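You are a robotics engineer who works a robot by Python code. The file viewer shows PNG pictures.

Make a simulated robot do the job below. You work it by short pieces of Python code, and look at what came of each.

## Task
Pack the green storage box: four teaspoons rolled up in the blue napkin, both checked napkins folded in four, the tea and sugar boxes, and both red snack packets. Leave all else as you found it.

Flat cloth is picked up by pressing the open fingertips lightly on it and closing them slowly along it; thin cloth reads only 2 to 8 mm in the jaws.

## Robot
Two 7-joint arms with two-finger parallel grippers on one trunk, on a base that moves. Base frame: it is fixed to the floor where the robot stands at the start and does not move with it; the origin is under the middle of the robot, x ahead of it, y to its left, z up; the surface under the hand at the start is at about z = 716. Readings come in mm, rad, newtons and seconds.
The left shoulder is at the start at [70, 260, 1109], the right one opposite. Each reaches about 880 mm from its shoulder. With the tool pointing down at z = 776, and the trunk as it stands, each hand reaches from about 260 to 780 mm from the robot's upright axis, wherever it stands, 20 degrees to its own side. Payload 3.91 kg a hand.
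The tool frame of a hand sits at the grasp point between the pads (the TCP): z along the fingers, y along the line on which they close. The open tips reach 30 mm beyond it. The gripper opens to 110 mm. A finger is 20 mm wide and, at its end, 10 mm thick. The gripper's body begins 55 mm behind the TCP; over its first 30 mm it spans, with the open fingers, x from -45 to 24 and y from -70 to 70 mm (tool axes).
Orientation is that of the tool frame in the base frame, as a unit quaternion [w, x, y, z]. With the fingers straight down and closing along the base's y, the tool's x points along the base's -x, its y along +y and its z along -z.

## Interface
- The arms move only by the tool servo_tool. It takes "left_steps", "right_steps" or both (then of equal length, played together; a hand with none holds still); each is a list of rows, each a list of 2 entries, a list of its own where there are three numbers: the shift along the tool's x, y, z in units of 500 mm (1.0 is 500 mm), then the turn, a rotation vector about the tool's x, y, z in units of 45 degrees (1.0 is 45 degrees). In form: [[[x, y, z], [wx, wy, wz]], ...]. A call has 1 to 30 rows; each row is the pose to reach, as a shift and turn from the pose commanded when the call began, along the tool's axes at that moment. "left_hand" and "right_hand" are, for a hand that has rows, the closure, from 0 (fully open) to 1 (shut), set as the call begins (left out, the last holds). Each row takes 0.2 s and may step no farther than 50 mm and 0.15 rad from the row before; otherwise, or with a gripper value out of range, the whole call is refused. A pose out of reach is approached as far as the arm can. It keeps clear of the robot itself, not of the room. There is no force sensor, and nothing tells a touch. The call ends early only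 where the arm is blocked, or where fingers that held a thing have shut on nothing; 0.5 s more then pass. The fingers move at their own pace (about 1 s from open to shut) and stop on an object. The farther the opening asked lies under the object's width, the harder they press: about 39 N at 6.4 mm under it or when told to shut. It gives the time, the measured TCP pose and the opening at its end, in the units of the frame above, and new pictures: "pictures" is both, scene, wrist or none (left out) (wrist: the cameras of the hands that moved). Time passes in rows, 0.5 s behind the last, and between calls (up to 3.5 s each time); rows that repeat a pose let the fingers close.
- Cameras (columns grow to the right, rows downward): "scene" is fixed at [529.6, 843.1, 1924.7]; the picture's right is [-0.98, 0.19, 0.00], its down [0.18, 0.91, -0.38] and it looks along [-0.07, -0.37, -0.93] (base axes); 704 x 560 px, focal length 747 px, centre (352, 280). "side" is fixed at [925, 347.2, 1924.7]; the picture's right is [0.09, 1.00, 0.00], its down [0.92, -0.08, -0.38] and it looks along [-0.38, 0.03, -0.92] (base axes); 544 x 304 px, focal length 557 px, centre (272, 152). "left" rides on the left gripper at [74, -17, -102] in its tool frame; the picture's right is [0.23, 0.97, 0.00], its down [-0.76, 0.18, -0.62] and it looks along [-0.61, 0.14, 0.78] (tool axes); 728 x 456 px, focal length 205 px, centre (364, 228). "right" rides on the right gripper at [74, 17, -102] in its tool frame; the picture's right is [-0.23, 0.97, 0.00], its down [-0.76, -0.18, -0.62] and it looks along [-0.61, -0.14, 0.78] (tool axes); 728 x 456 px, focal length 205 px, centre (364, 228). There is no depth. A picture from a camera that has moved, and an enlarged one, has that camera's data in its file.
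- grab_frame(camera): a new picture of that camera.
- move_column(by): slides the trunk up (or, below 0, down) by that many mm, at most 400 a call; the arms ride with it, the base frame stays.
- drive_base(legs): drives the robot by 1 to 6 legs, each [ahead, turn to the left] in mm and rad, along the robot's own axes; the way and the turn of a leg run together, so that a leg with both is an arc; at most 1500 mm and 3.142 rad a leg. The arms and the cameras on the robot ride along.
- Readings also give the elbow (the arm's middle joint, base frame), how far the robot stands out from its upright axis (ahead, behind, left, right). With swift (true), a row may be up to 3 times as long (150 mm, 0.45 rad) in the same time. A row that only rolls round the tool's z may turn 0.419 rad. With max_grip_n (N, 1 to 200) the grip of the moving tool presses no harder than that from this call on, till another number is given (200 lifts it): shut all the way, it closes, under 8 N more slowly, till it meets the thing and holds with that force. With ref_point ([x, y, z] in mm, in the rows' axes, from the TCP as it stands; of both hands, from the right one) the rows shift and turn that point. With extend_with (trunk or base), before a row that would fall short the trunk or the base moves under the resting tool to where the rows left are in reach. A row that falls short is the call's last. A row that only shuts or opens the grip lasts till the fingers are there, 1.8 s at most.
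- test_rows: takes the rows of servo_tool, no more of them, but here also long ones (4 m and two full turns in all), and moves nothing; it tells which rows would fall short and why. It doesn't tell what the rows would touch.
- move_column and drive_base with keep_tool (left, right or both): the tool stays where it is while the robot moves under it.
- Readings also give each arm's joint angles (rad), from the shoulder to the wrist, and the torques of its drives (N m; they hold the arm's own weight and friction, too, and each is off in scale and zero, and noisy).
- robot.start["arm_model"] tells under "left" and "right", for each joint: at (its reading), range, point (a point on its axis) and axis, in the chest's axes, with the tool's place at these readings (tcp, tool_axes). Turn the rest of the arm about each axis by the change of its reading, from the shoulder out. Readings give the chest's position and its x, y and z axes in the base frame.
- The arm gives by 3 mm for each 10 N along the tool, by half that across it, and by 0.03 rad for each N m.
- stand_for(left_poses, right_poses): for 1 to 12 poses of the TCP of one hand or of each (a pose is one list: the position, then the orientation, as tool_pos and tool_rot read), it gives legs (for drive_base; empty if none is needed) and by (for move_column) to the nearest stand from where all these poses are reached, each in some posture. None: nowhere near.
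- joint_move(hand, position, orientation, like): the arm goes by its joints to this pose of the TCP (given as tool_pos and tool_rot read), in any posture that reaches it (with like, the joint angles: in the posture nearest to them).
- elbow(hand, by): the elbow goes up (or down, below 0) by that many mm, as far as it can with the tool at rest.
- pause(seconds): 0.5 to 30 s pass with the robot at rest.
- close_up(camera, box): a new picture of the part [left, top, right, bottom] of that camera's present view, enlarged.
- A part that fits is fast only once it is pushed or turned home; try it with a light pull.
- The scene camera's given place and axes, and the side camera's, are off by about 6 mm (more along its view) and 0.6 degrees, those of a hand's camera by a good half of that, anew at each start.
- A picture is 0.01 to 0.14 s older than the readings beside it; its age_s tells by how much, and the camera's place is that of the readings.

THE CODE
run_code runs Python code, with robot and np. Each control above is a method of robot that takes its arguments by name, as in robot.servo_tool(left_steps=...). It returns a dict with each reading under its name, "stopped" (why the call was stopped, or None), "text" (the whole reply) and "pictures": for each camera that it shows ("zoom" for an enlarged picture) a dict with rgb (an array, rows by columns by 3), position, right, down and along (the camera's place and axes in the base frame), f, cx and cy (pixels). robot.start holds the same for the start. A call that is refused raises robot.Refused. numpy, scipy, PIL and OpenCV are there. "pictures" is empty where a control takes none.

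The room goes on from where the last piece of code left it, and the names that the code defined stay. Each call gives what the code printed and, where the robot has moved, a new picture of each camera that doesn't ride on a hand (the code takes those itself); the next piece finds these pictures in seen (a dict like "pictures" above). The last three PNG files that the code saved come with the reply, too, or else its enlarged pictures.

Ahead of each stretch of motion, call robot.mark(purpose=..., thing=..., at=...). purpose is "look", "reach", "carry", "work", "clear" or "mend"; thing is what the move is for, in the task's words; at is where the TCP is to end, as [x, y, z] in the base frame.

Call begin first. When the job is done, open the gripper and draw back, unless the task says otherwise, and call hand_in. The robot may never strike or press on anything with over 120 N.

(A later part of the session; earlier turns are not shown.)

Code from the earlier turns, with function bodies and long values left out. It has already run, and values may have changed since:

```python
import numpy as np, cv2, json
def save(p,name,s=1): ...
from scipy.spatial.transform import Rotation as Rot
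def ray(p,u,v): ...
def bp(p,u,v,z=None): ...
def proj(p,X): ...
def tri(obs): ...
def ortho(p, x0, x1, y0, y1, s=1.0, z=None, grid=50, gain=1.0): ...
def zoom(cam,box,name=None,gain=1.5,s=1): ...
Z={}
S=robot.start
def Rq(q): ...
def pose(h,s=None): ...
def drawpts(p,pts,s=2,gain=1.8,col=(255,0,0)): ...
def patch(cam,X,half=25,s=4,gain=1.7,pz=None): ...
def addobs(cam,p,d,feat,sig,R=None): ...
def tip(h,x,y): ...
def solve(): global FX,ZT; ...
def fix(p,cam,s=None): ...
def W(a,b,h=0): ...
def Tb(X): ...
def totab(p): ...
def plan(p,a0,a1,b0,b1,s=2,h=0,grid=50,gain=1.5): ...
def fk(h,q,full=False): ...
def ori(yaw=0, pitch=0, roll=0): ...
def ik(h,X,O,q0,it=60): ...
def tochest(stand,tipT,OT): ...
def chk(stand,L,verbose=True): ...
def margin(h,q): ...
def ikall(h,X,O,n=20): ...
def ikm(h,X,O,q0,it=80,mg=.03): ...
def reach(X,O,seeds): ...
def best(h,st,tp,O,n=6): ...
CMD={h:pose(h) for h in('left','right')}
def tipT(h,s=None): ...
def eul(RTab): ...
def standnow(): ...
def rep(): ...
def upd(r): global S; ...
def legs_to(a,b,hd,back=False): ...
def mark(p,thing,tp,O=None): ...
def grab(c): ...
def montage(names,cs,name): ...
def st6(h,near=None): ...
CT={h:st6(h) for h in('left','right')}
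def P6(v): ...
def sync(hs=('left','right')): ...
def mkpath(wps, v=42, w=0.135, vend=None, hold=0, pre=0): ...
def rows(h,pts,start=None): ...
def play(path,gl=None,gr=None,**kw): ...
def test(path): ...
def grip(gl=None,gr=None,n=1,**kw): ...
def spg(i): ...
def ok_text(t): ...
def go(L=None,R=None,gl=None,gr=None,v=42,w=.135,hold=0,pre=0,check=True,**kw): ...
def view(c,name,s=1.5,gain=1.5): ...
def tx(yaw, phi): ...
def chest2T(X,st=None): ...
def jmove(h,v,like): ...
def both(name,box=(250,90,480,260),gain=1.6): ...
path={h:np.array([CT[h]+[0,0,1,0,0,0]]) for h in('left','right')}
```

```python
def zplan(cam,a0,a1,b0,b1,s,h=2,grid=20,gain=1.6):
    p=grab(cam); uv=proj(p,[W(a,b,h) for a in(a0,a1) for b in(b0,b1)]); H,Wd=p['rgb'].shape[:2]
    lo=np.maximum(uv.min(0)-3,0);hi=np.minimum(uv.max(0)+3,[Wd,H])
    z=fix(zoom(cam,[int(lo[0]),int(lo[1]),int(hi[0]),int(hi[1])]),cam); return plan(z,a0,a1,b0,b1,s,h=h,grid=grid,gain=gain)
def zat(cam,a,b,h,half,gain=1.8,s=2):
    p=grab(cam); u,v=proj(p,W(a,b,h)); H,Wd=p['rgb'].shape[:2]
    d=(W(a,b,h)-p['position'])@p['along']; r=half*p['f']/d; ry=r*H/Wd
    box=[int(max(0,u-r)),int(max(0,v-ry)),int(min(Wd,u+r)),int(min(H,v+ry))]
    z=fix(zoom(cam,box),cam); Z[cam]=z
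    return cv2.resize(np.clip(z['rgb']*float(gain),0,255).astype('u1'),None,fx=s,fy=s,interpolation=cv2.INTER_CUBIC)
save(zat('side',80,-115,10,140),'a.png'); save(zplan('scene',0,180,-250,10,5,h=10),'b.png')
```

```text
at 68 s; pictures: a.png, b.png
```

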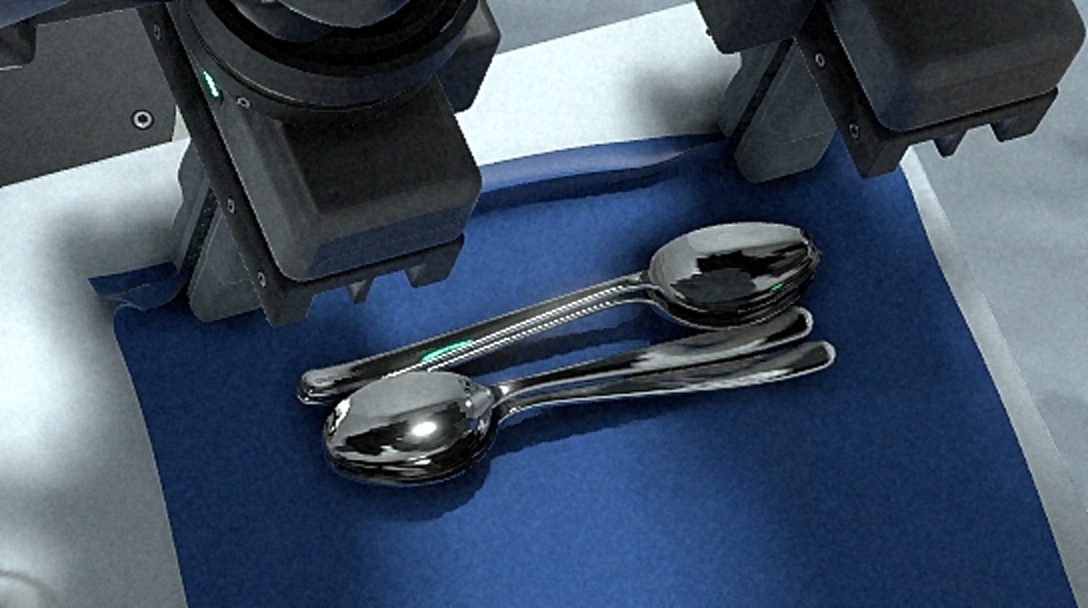

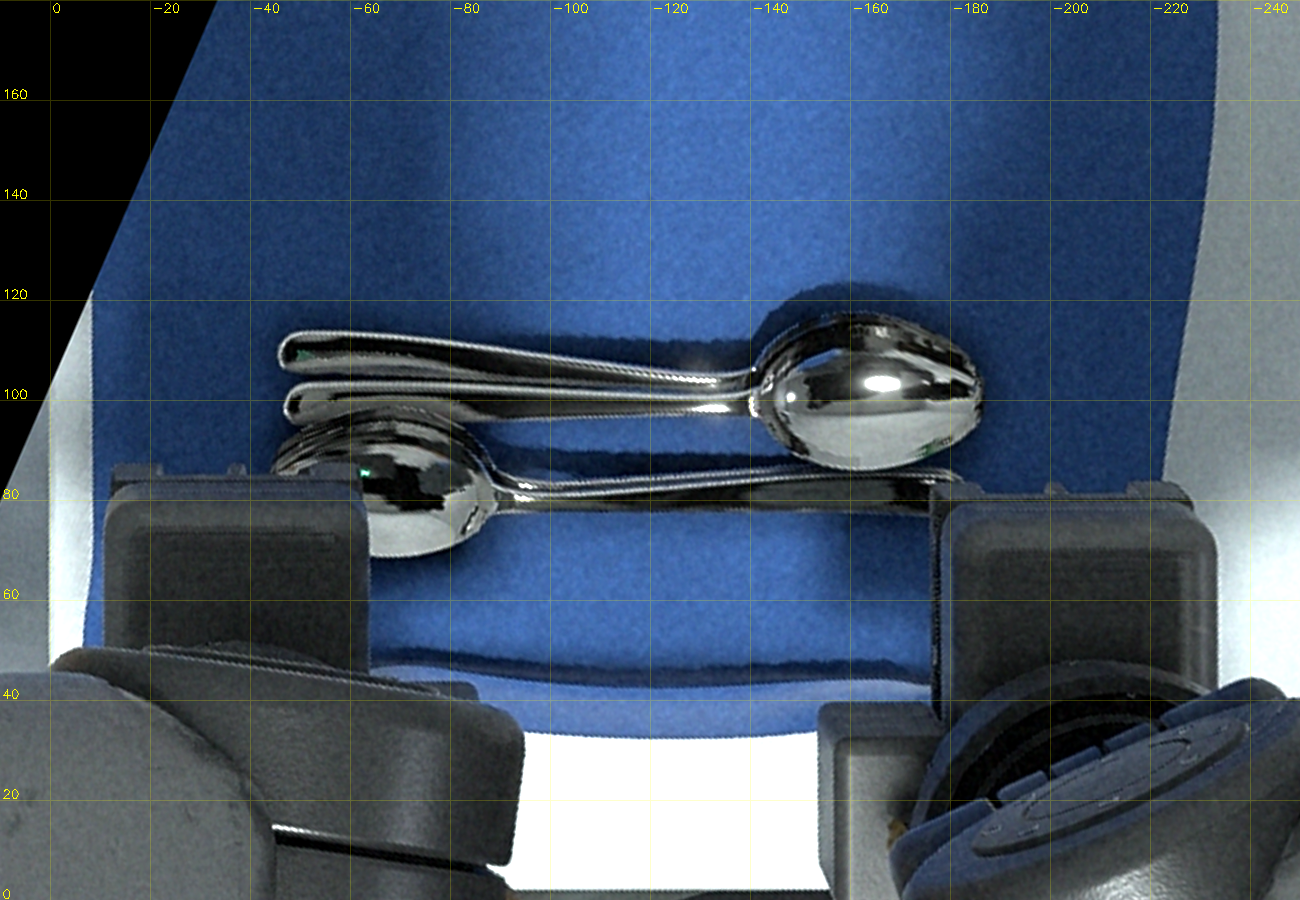

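```python
def LR(seq,bl,br,yl=-90,yr=-270,da=(0,0)):
    return dict(L=[[a+da[0],bl,h,yl,p,0] for a,h,p in seq],R=[[a+da[1],br,h,yr,p,0] for a,h,p in seq])
mark('work','blue napkin',(128,-114,28))
go(**LR([(48,16,0),(62,35,-6),(85,45,-15)],-38,-190,da=(1,-1)),v=12,gl=0,gr=0,max_grip_n=15); rep()
save(zat('side',90,-115,10,150),'a.png'); both('w.png')
```

```text
t 69.9 stopped None stand [-332.3 -223.9    2.3 1109.2]
  left tip [ 85.7 -37.5  45.1] ypr [-90.  -15.2  -0.1] gap 1.9 cmd-meas [ 0.2 -0.6 -0.1] q [ 1.79  0.33 -2.17  1.89 -1.03  0.3   1.46]
  right tip [  83.8 -191.    45.3] ypr [ 90.2 -14.8   0.3] gap 1.9 cmd-meas [ 0.3  1.1 -0.3] q [ 1.65 -0.06 -1.92  1.58 -1.18  0.33  1.68]
at 71 s; pictures: scene, side, a.png, w.png
```

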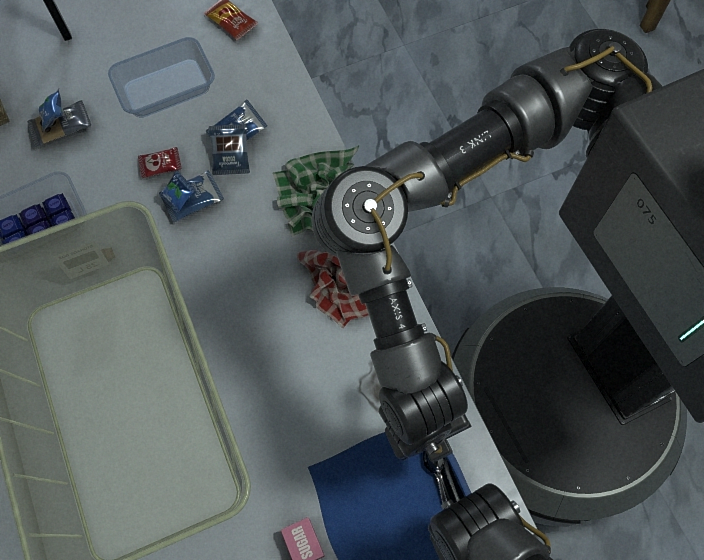

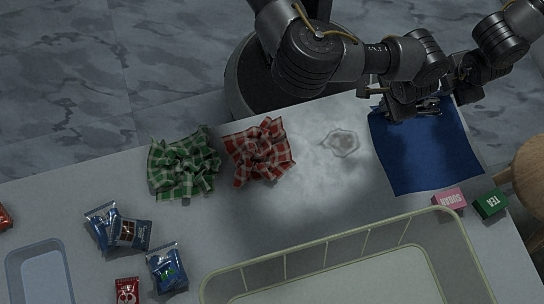

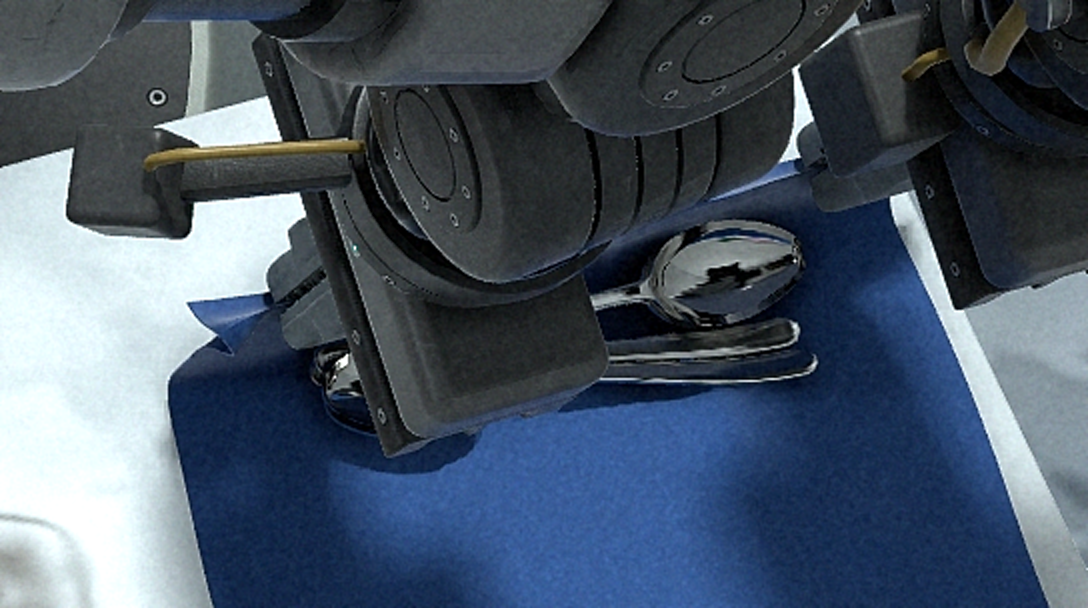

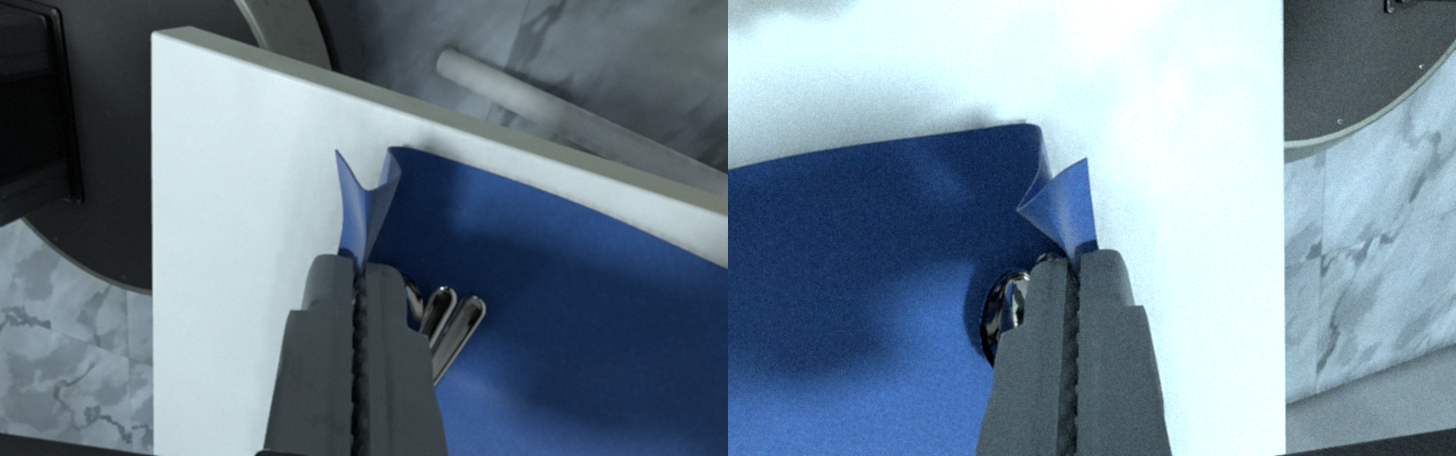

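```python
save(zplan('scene',20,320,-260,10,3.5,h=12),'b.png'); save(zplan('side',20,320,-260,10,3.5,h=12),'a.png')
```

```text
at 71 s; pictures: b.png, a.png
```

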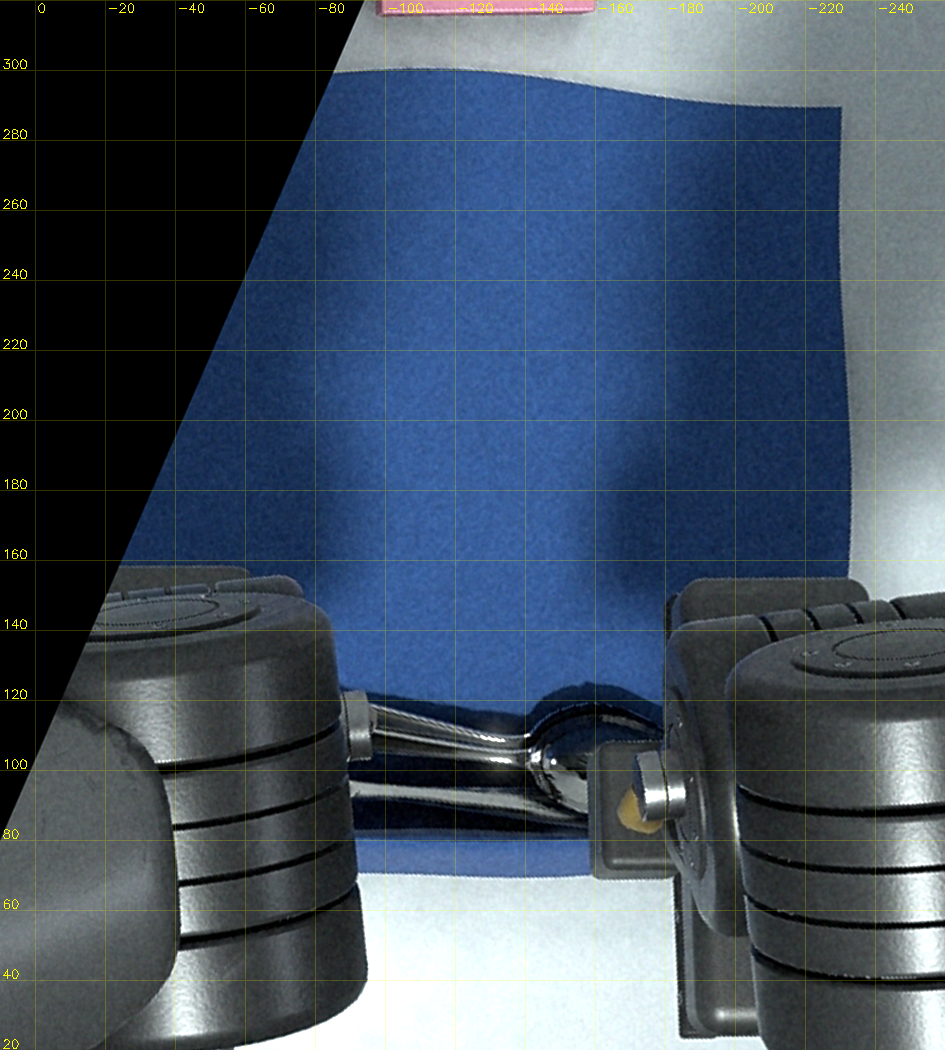

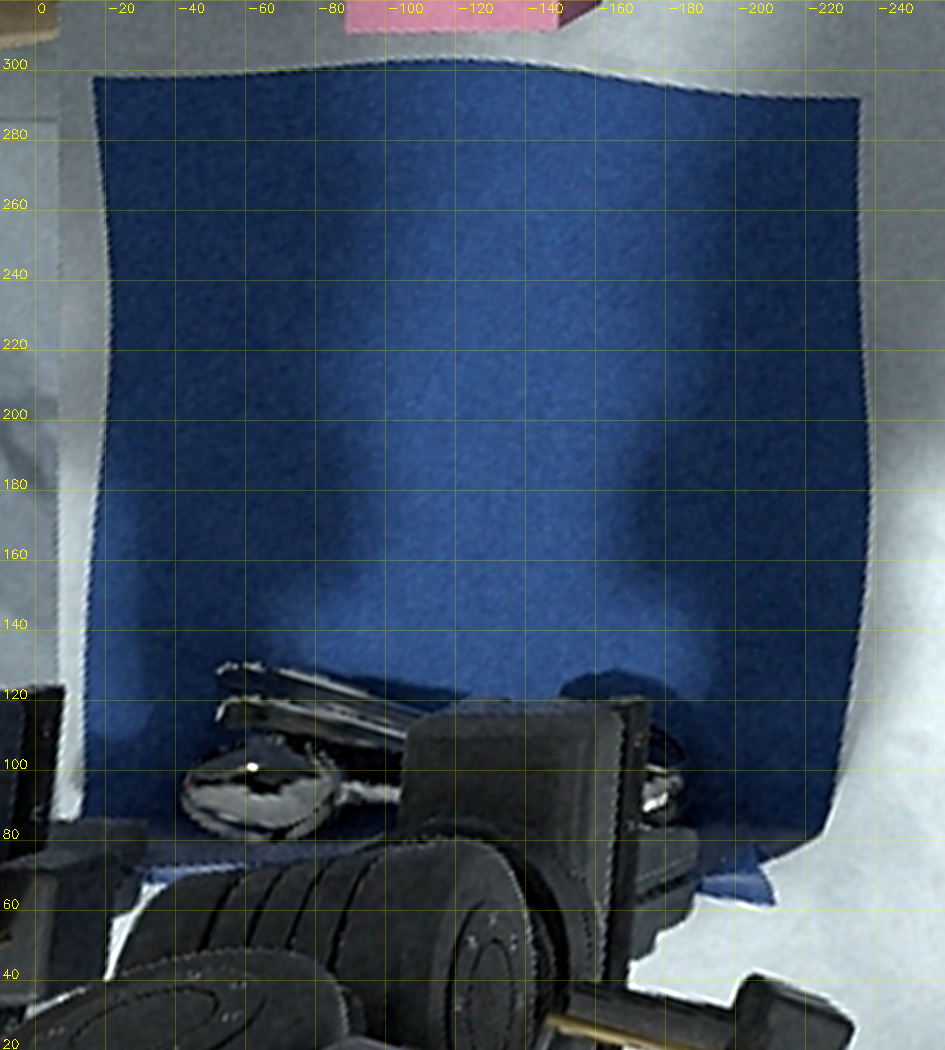

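```python
go(**LR([(108,42,-26),(130,28,-36)],-38,-190,da=(1,-1)),v=12); rep()
save(zat('side',110,-115,10,160),'a.png'); both('w.png'); save(zplan('scene',20,320,-260,10,3,h=12),'b.png')
```

```text
t 72.6 stopped None stand [-332.3 -224.1    2.3 1109. ]
  left tip [131.3 -38.   28.5] ypr [-89.8 -35.8  -0.2] gap 1.9 cmd-meas [-0.2 -0.1 -0.5] q [ 1.67  0.07 -2.36  1.21 -1.2   0.91  0.97]
  right tip [ 129.2 -190.9   28.6] ypr [ 90.1 -36.1   0.2] gap 1.9 cmd-meas [-0.2  1.  -0.5] q [ 1.59 -0.33 -2.39  0.83 -1.18  1.14  1.17]
at 73 s; pictures: scene, side, a.png, w.png, b.png
```

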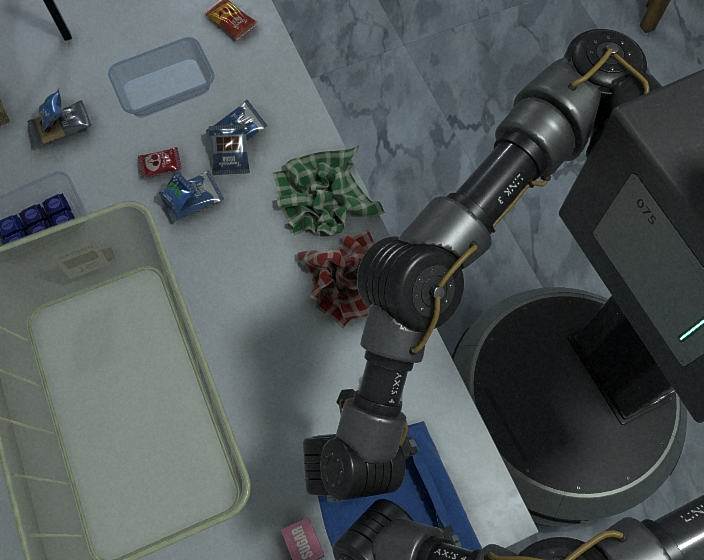

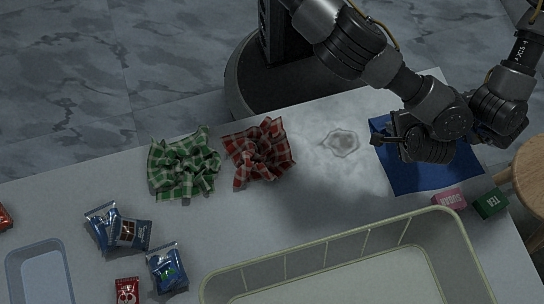

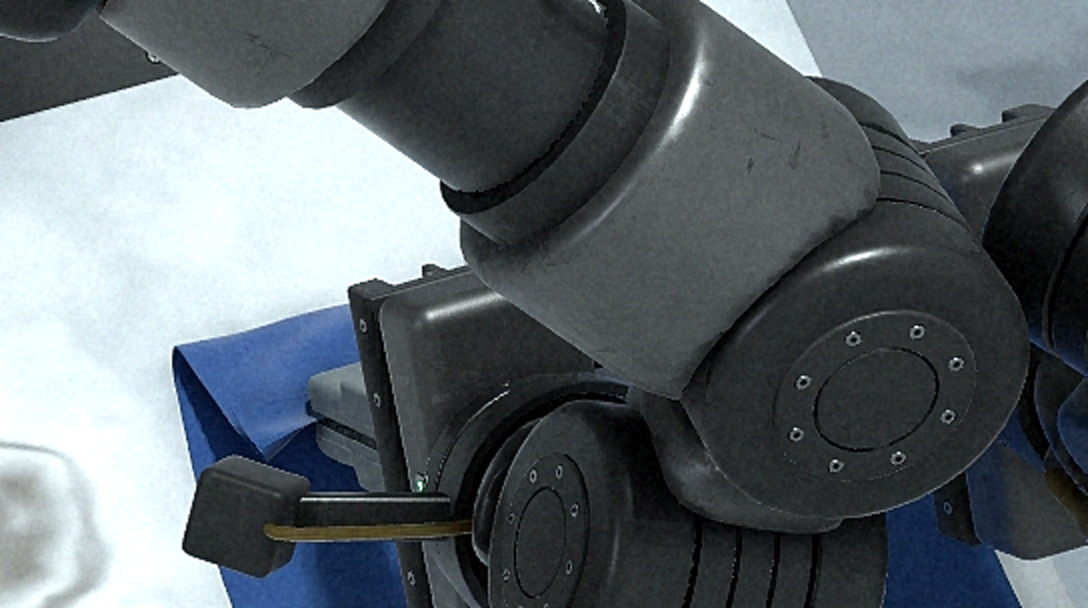

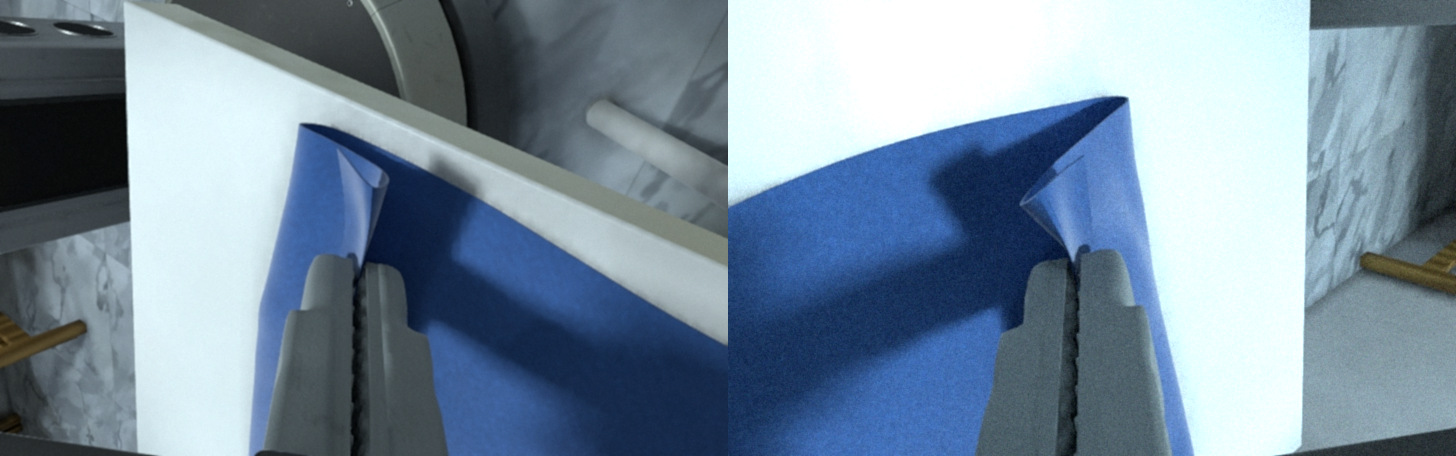

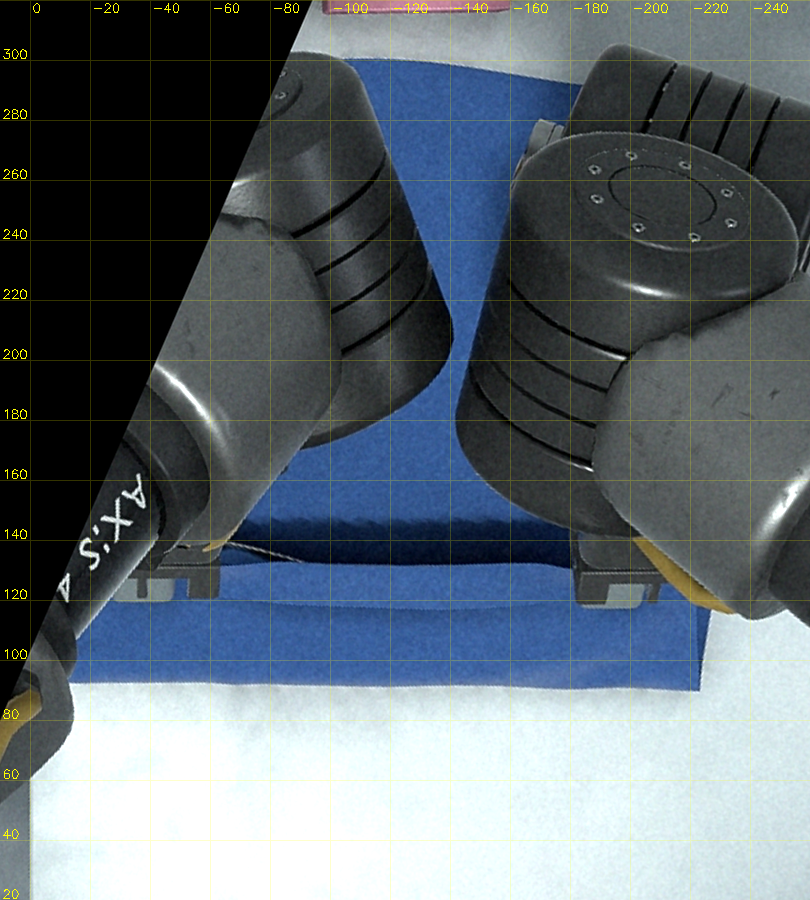

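```python
go(**LR([(141,20,-34)],-36,-191,da=(2,-2)),v=10)
grip(14,14); both('w.png')
mark('clear','blue napkin',(215,-114,40))
go(**LR([(151,17,-27),(168,14,-14),(195,28,-4),(235,40,0)],-33,-195,da=(1,-1)),v=22); rep()
save(zat('side',130,-115,10,170),'a.png'); save(zplan('scene',20,320,-260,10,3,h=12),'b.png')
```

```text
t 76.8 stopped None stand [-332.4 -224.3    2.3 1109.4]
  left tip [236.  -32.6  39.9] ypr [-89.8  -0.2   0. ] gap 13.9 cmd-meas [-0.1 -0.4  0.1] q [ 1.76  0.25 -2.19  1.48 -1.01  0.23  1.2 ]
  right tip [ 233.7 -195.8   40.7] ypr [90.1 -0.1 -0.2] gap 13.9 cmd-meas [ 0.2  0.7 -0.7] q [ 1.69 -0.15 -2.1   1.17 -1.11  0.32  1.4 ]
at 77 s; pictures: scene, side, w.png, a.png, b.png
```

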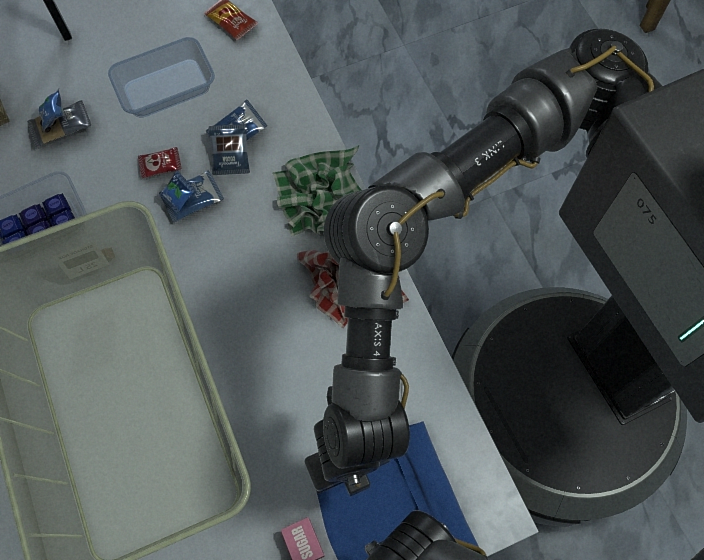

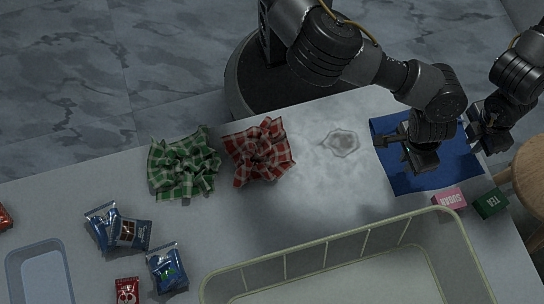

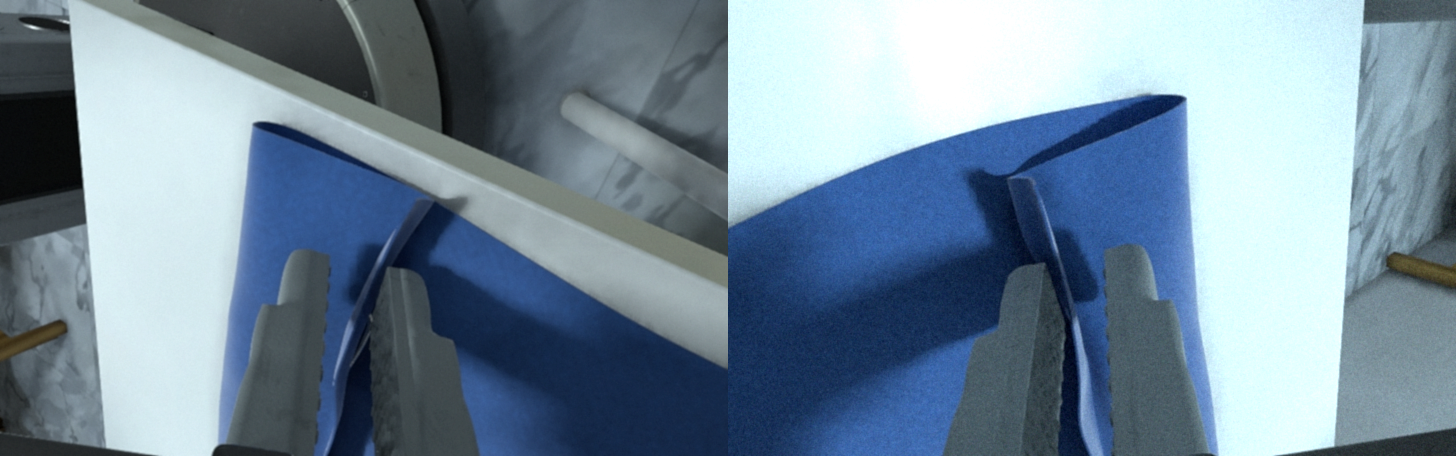

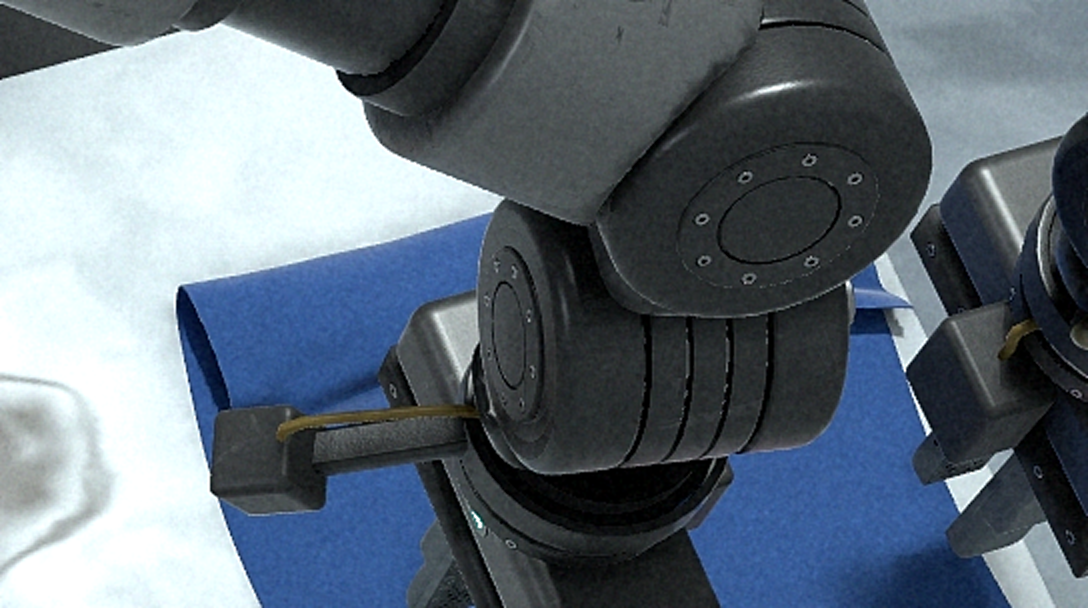

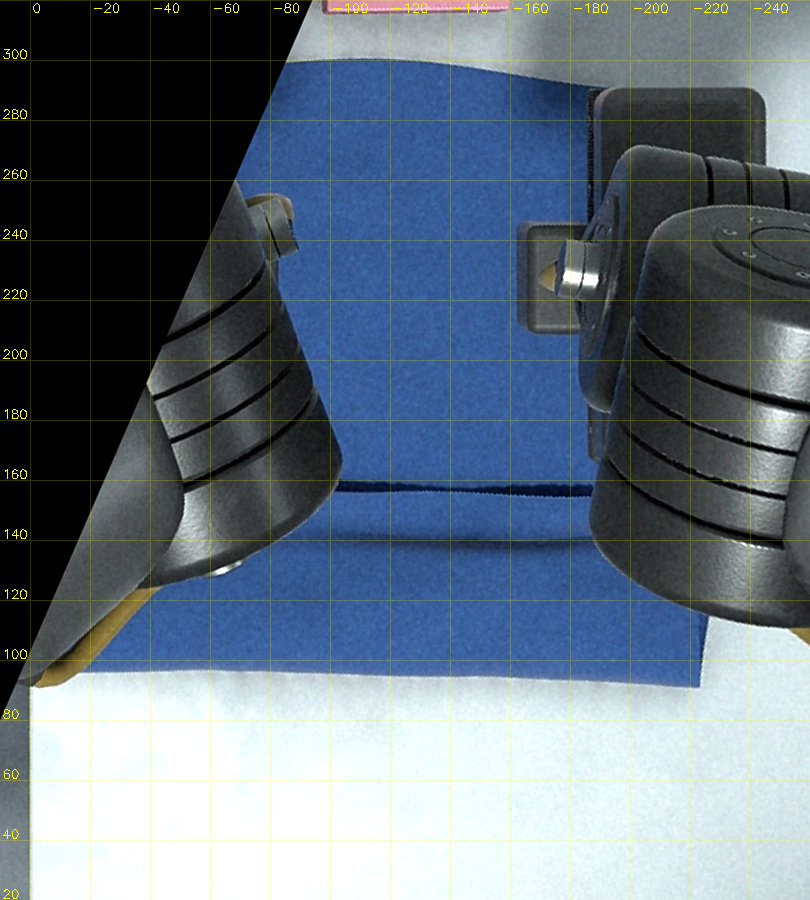

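```python
mark('reach','blue napkin',(275,-115,0))
go(L=[[268,-37,24,-90,0,0],[277,-38,6,-90,0,0]],R=[[264,-193,24,-270,0,0],[272,-193,6,-270,0,0]],gl=26,gr=26,v=25,check=True)
go(L=[[277,-38,0,-90,0,0]],R=[[272,-193,0,-270,0,0]],v=4); rep(); both('w.png')
```

```text
t 79.0 stopped None stand [-333.1 -224.2    2.3 1109.1]
  left tip [277.1 -37.6   2.1] ypr [-89.8   0.2  -0. ] gap 25.9 cmd-meas [-0.  -0.4 -2.1] q [ 1.65  0.16 -2.2   1.18 -1.02  0.29  1.05]
  right tip [ 271.6 -193.9    1.9] ypr [90.1 -0.  -0.2] gap 25.9 cmd-meas [ 0.4  0.8 -1.9] q [ 1.59 -0.25 -2.23  0.84 -1.06  0.44  1.24]
at 79 s; pictures: scene, side, w.png
```

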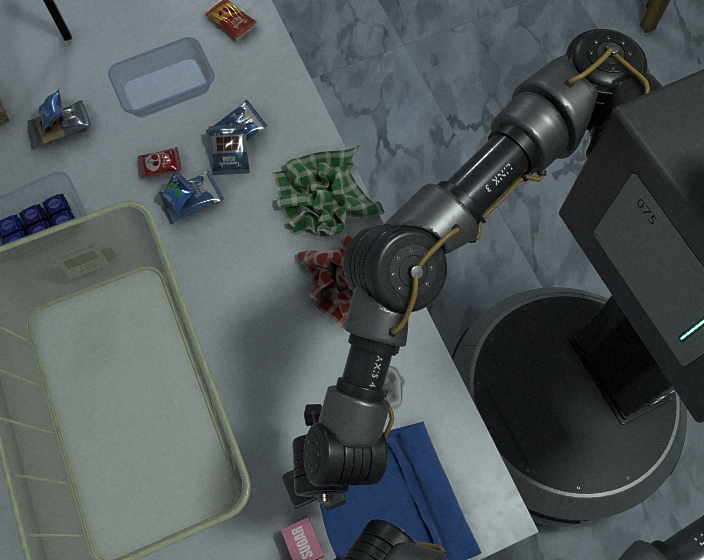

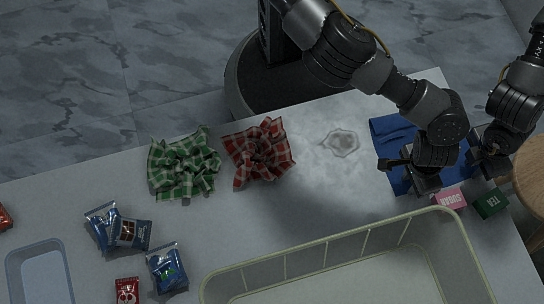

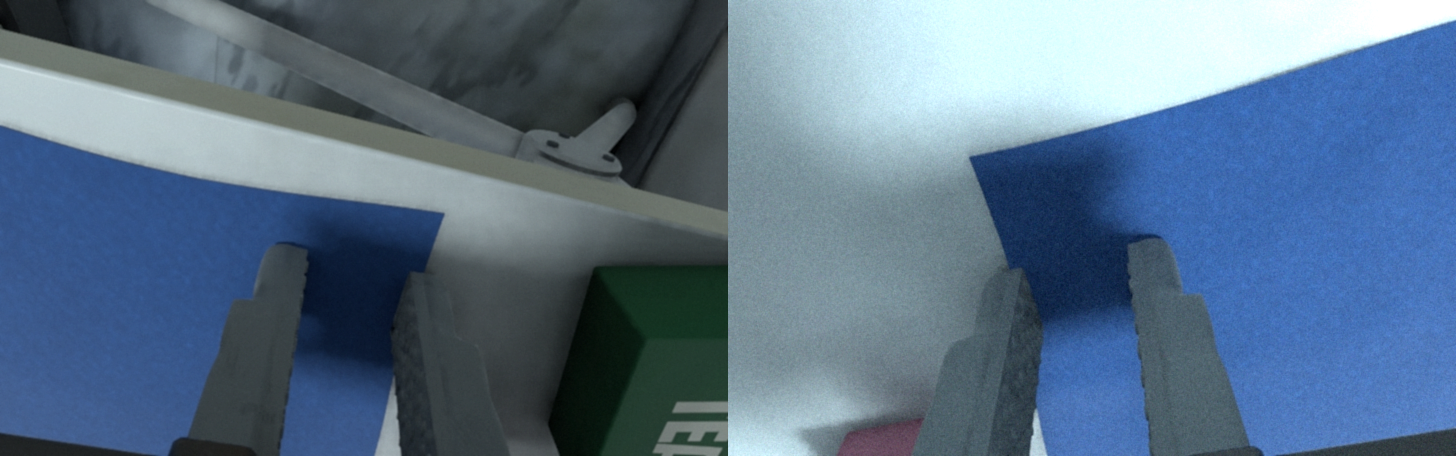

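```python
mark('work','blue napkin',(45,-115,22))
grip(0,0,max_grip_n=7.5); print(S['left_finger_gap'],S['right_finger_gap'])
save(zplan('scene',20,320,-260,10,3,h=12),'b0.png')
assert min(S['left_finger_gap'],S['right_finger_gap'])>1
go(**LR([(268,28,0),(235,72,0),(180,100,0),(125,98,3),(85,72,6)],-38,-193,da=(2,-2)),v=28,gl=0,gr=0,max_grip_n=15); rep()
save(zat('side',130,-115,10,170),'a.png'); both('w.png',(150,30,580,300))
```

```text
1.9 1.9
t 83.8 stopped None stand [-332.2 -224.     2.3 1109. ]
  left tip [ 87.2 -38.1  72. ] ypr [-89.8   5.8  -0.2] gap 1.8 cmd-meas [-0.3  0.   0. ] q [ 1.82  0.39 -2.05  2.23 -1.14 -0.14  1.74]
  right tip [  83.1 -193.9   72.2] ypr [89.9  5.8  0.1] gap 2.0 cmd-meas [-0.2  0.9 -0.2] q [ 1.77 -0.09 -1.92  1.91 -1.21 -0.02  2.02]
at 84 s; pictures: scene, side, b0.png, a.png, w.png
```

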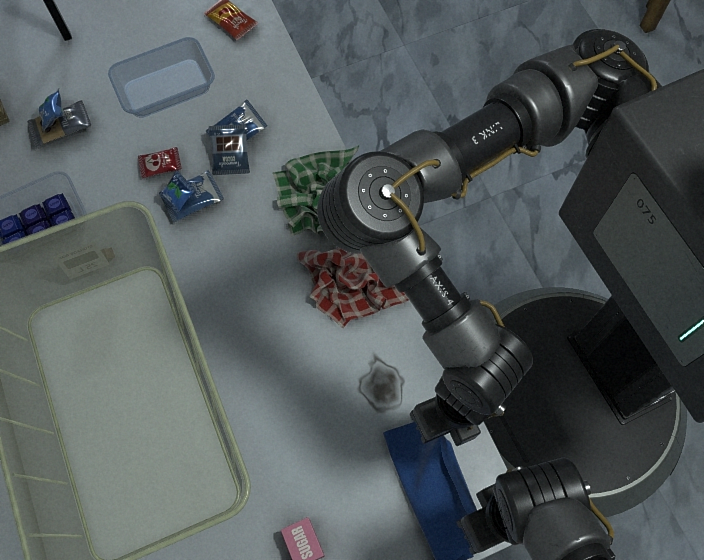

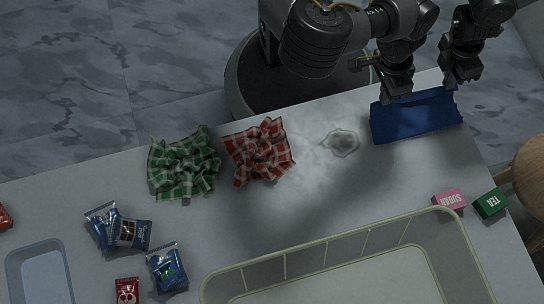

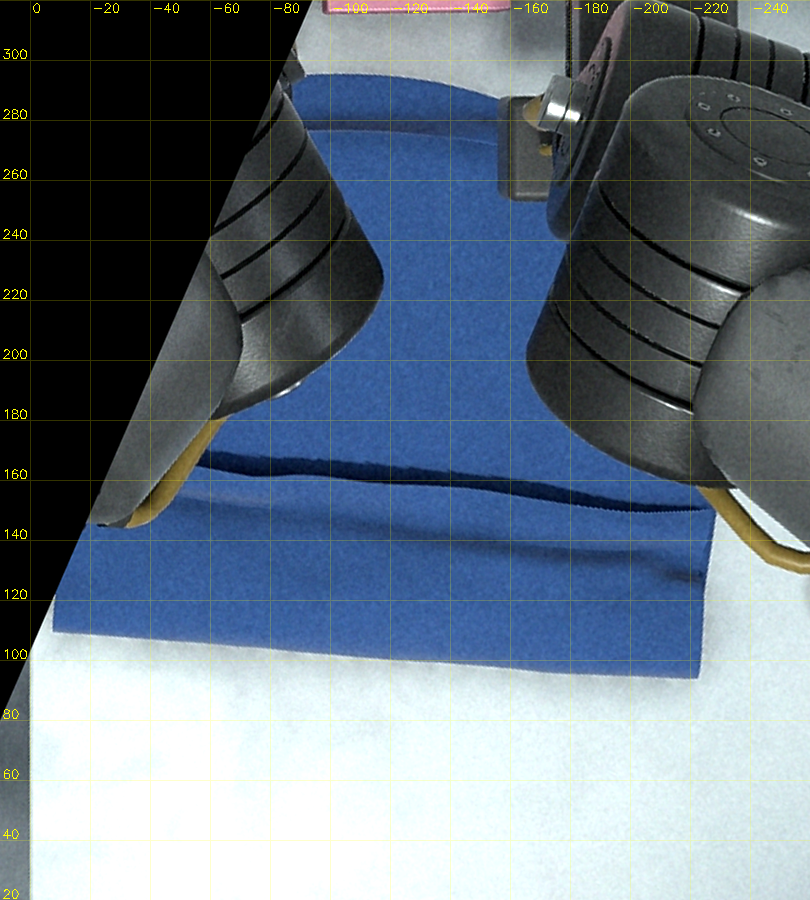

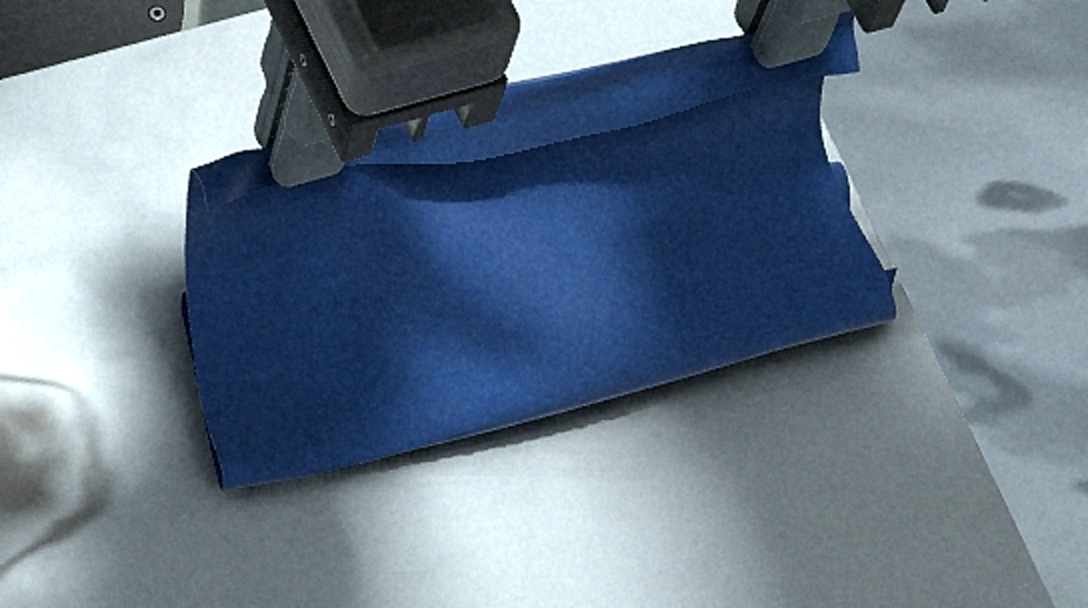

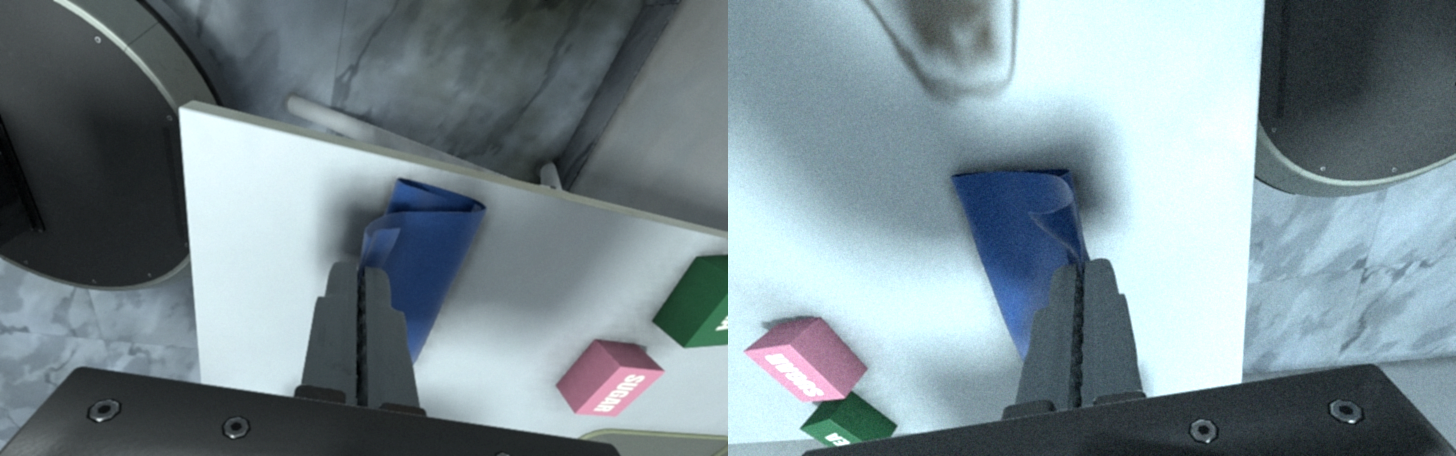

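```python
go(L=[[65,-38,45,-90,9,0],[50,-38,22,-90,12,0]],R=[[54,-193,45,-270,9,0],[34,-193,22,-270,12,0]],v=16); rep()
save(zat('side',110,-115,10,170),'a.png'); both('w.png',(200,60,540,280)); save(zplan('scene',0,220,-260,10,3.5,h=12),'b.png')
```

```text
t 85.5 stopped None stand [-332.3 -224.1    2.3 1108.5]
  left tip [ 49.6 -38.1  21.8] ypr [-90.   11.8  -0.2] gap 1.8 cmd-meas [0.3 0.  0.1] q [ 1.69  0.32 -2.13  2.36 -1.18 -0.48  1.93]
  right tip [  33.7 -193.9   21.9] ypr [90.2 12.1  0.1] gap 2.0 cmd-meas [0.4 1.  0.1] q [ 1.68 -0.23 -2.01  2.04 -1.24 -0.27  2.29]
at 86 s; pictures: scene, side, a.png, w.png, b.png
```

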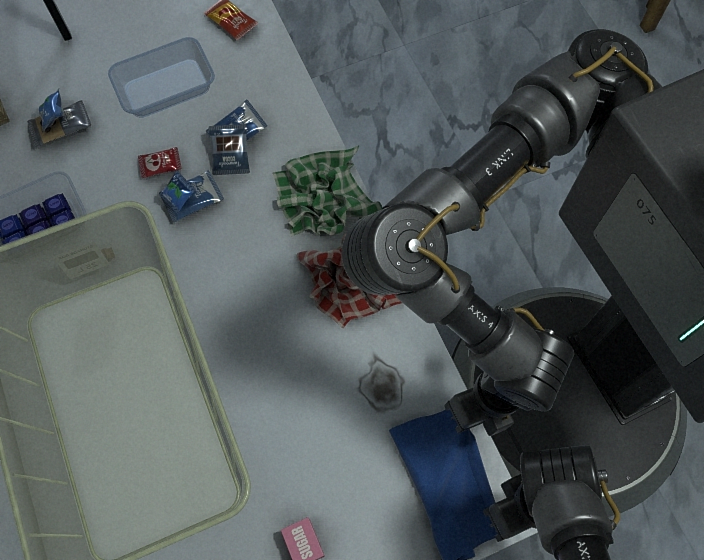

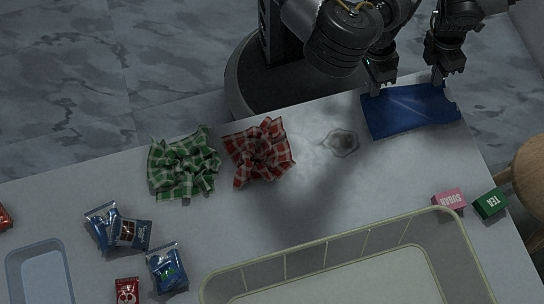

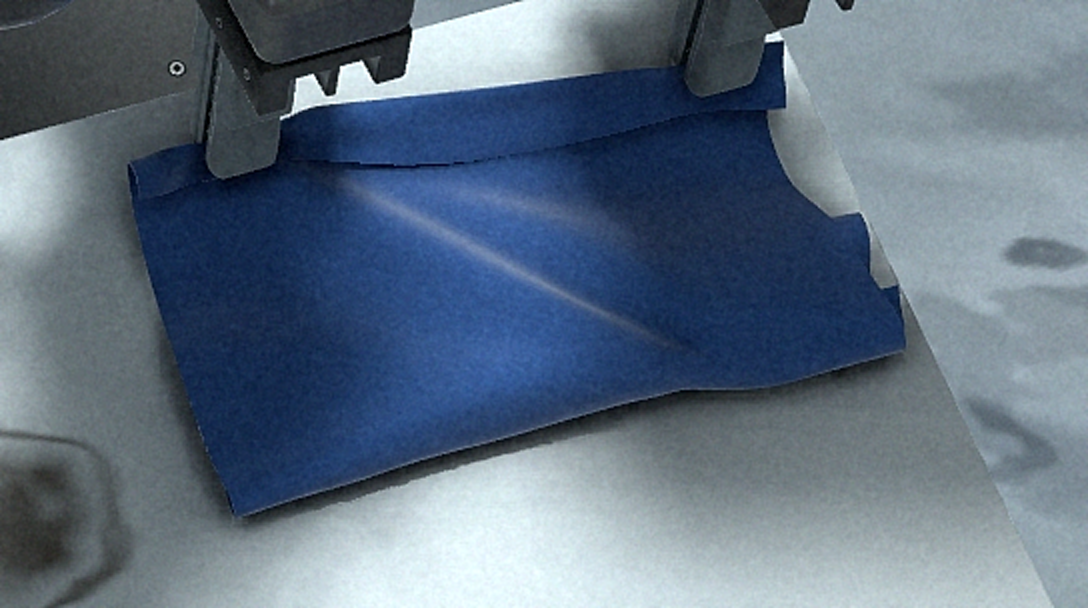

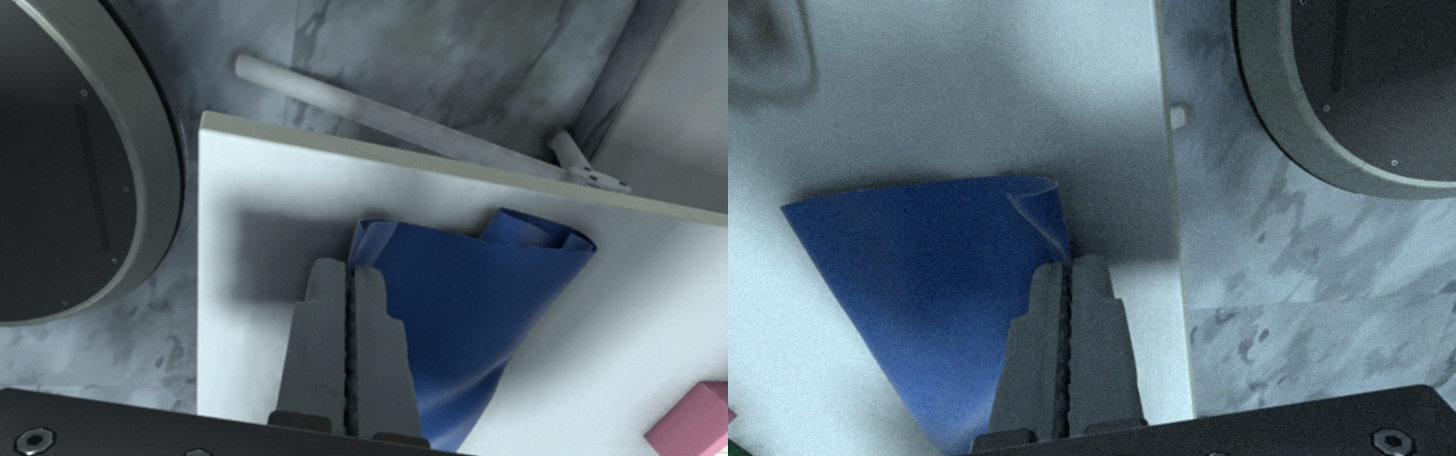

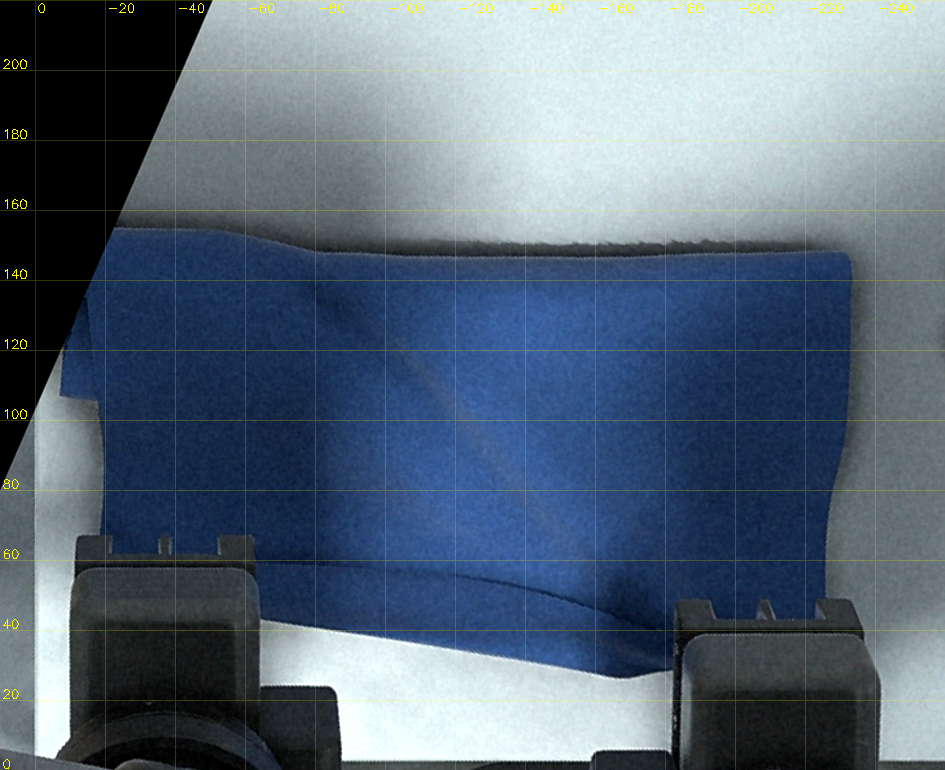

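```python
pl=grab('left'); pr=grab('right')
save(np.clip(pl['rgb']*1.8,0,255).astype('u1'),'l.png',1.8); save(np.clip(pr['rgb']*1.6,0,255).astype('u1'),'r.png',1.8)
save(np.hstack([plan(pl,-700,900,-900,500,.5,h=-715,grid=100,gain=2),plan(pr,-700,900,-1400,0,.5,h=-715,grid=100,gain=1.8)]),'o.png')
```

```text
at 86 s; pictures: l.png, r.png, o.png
```

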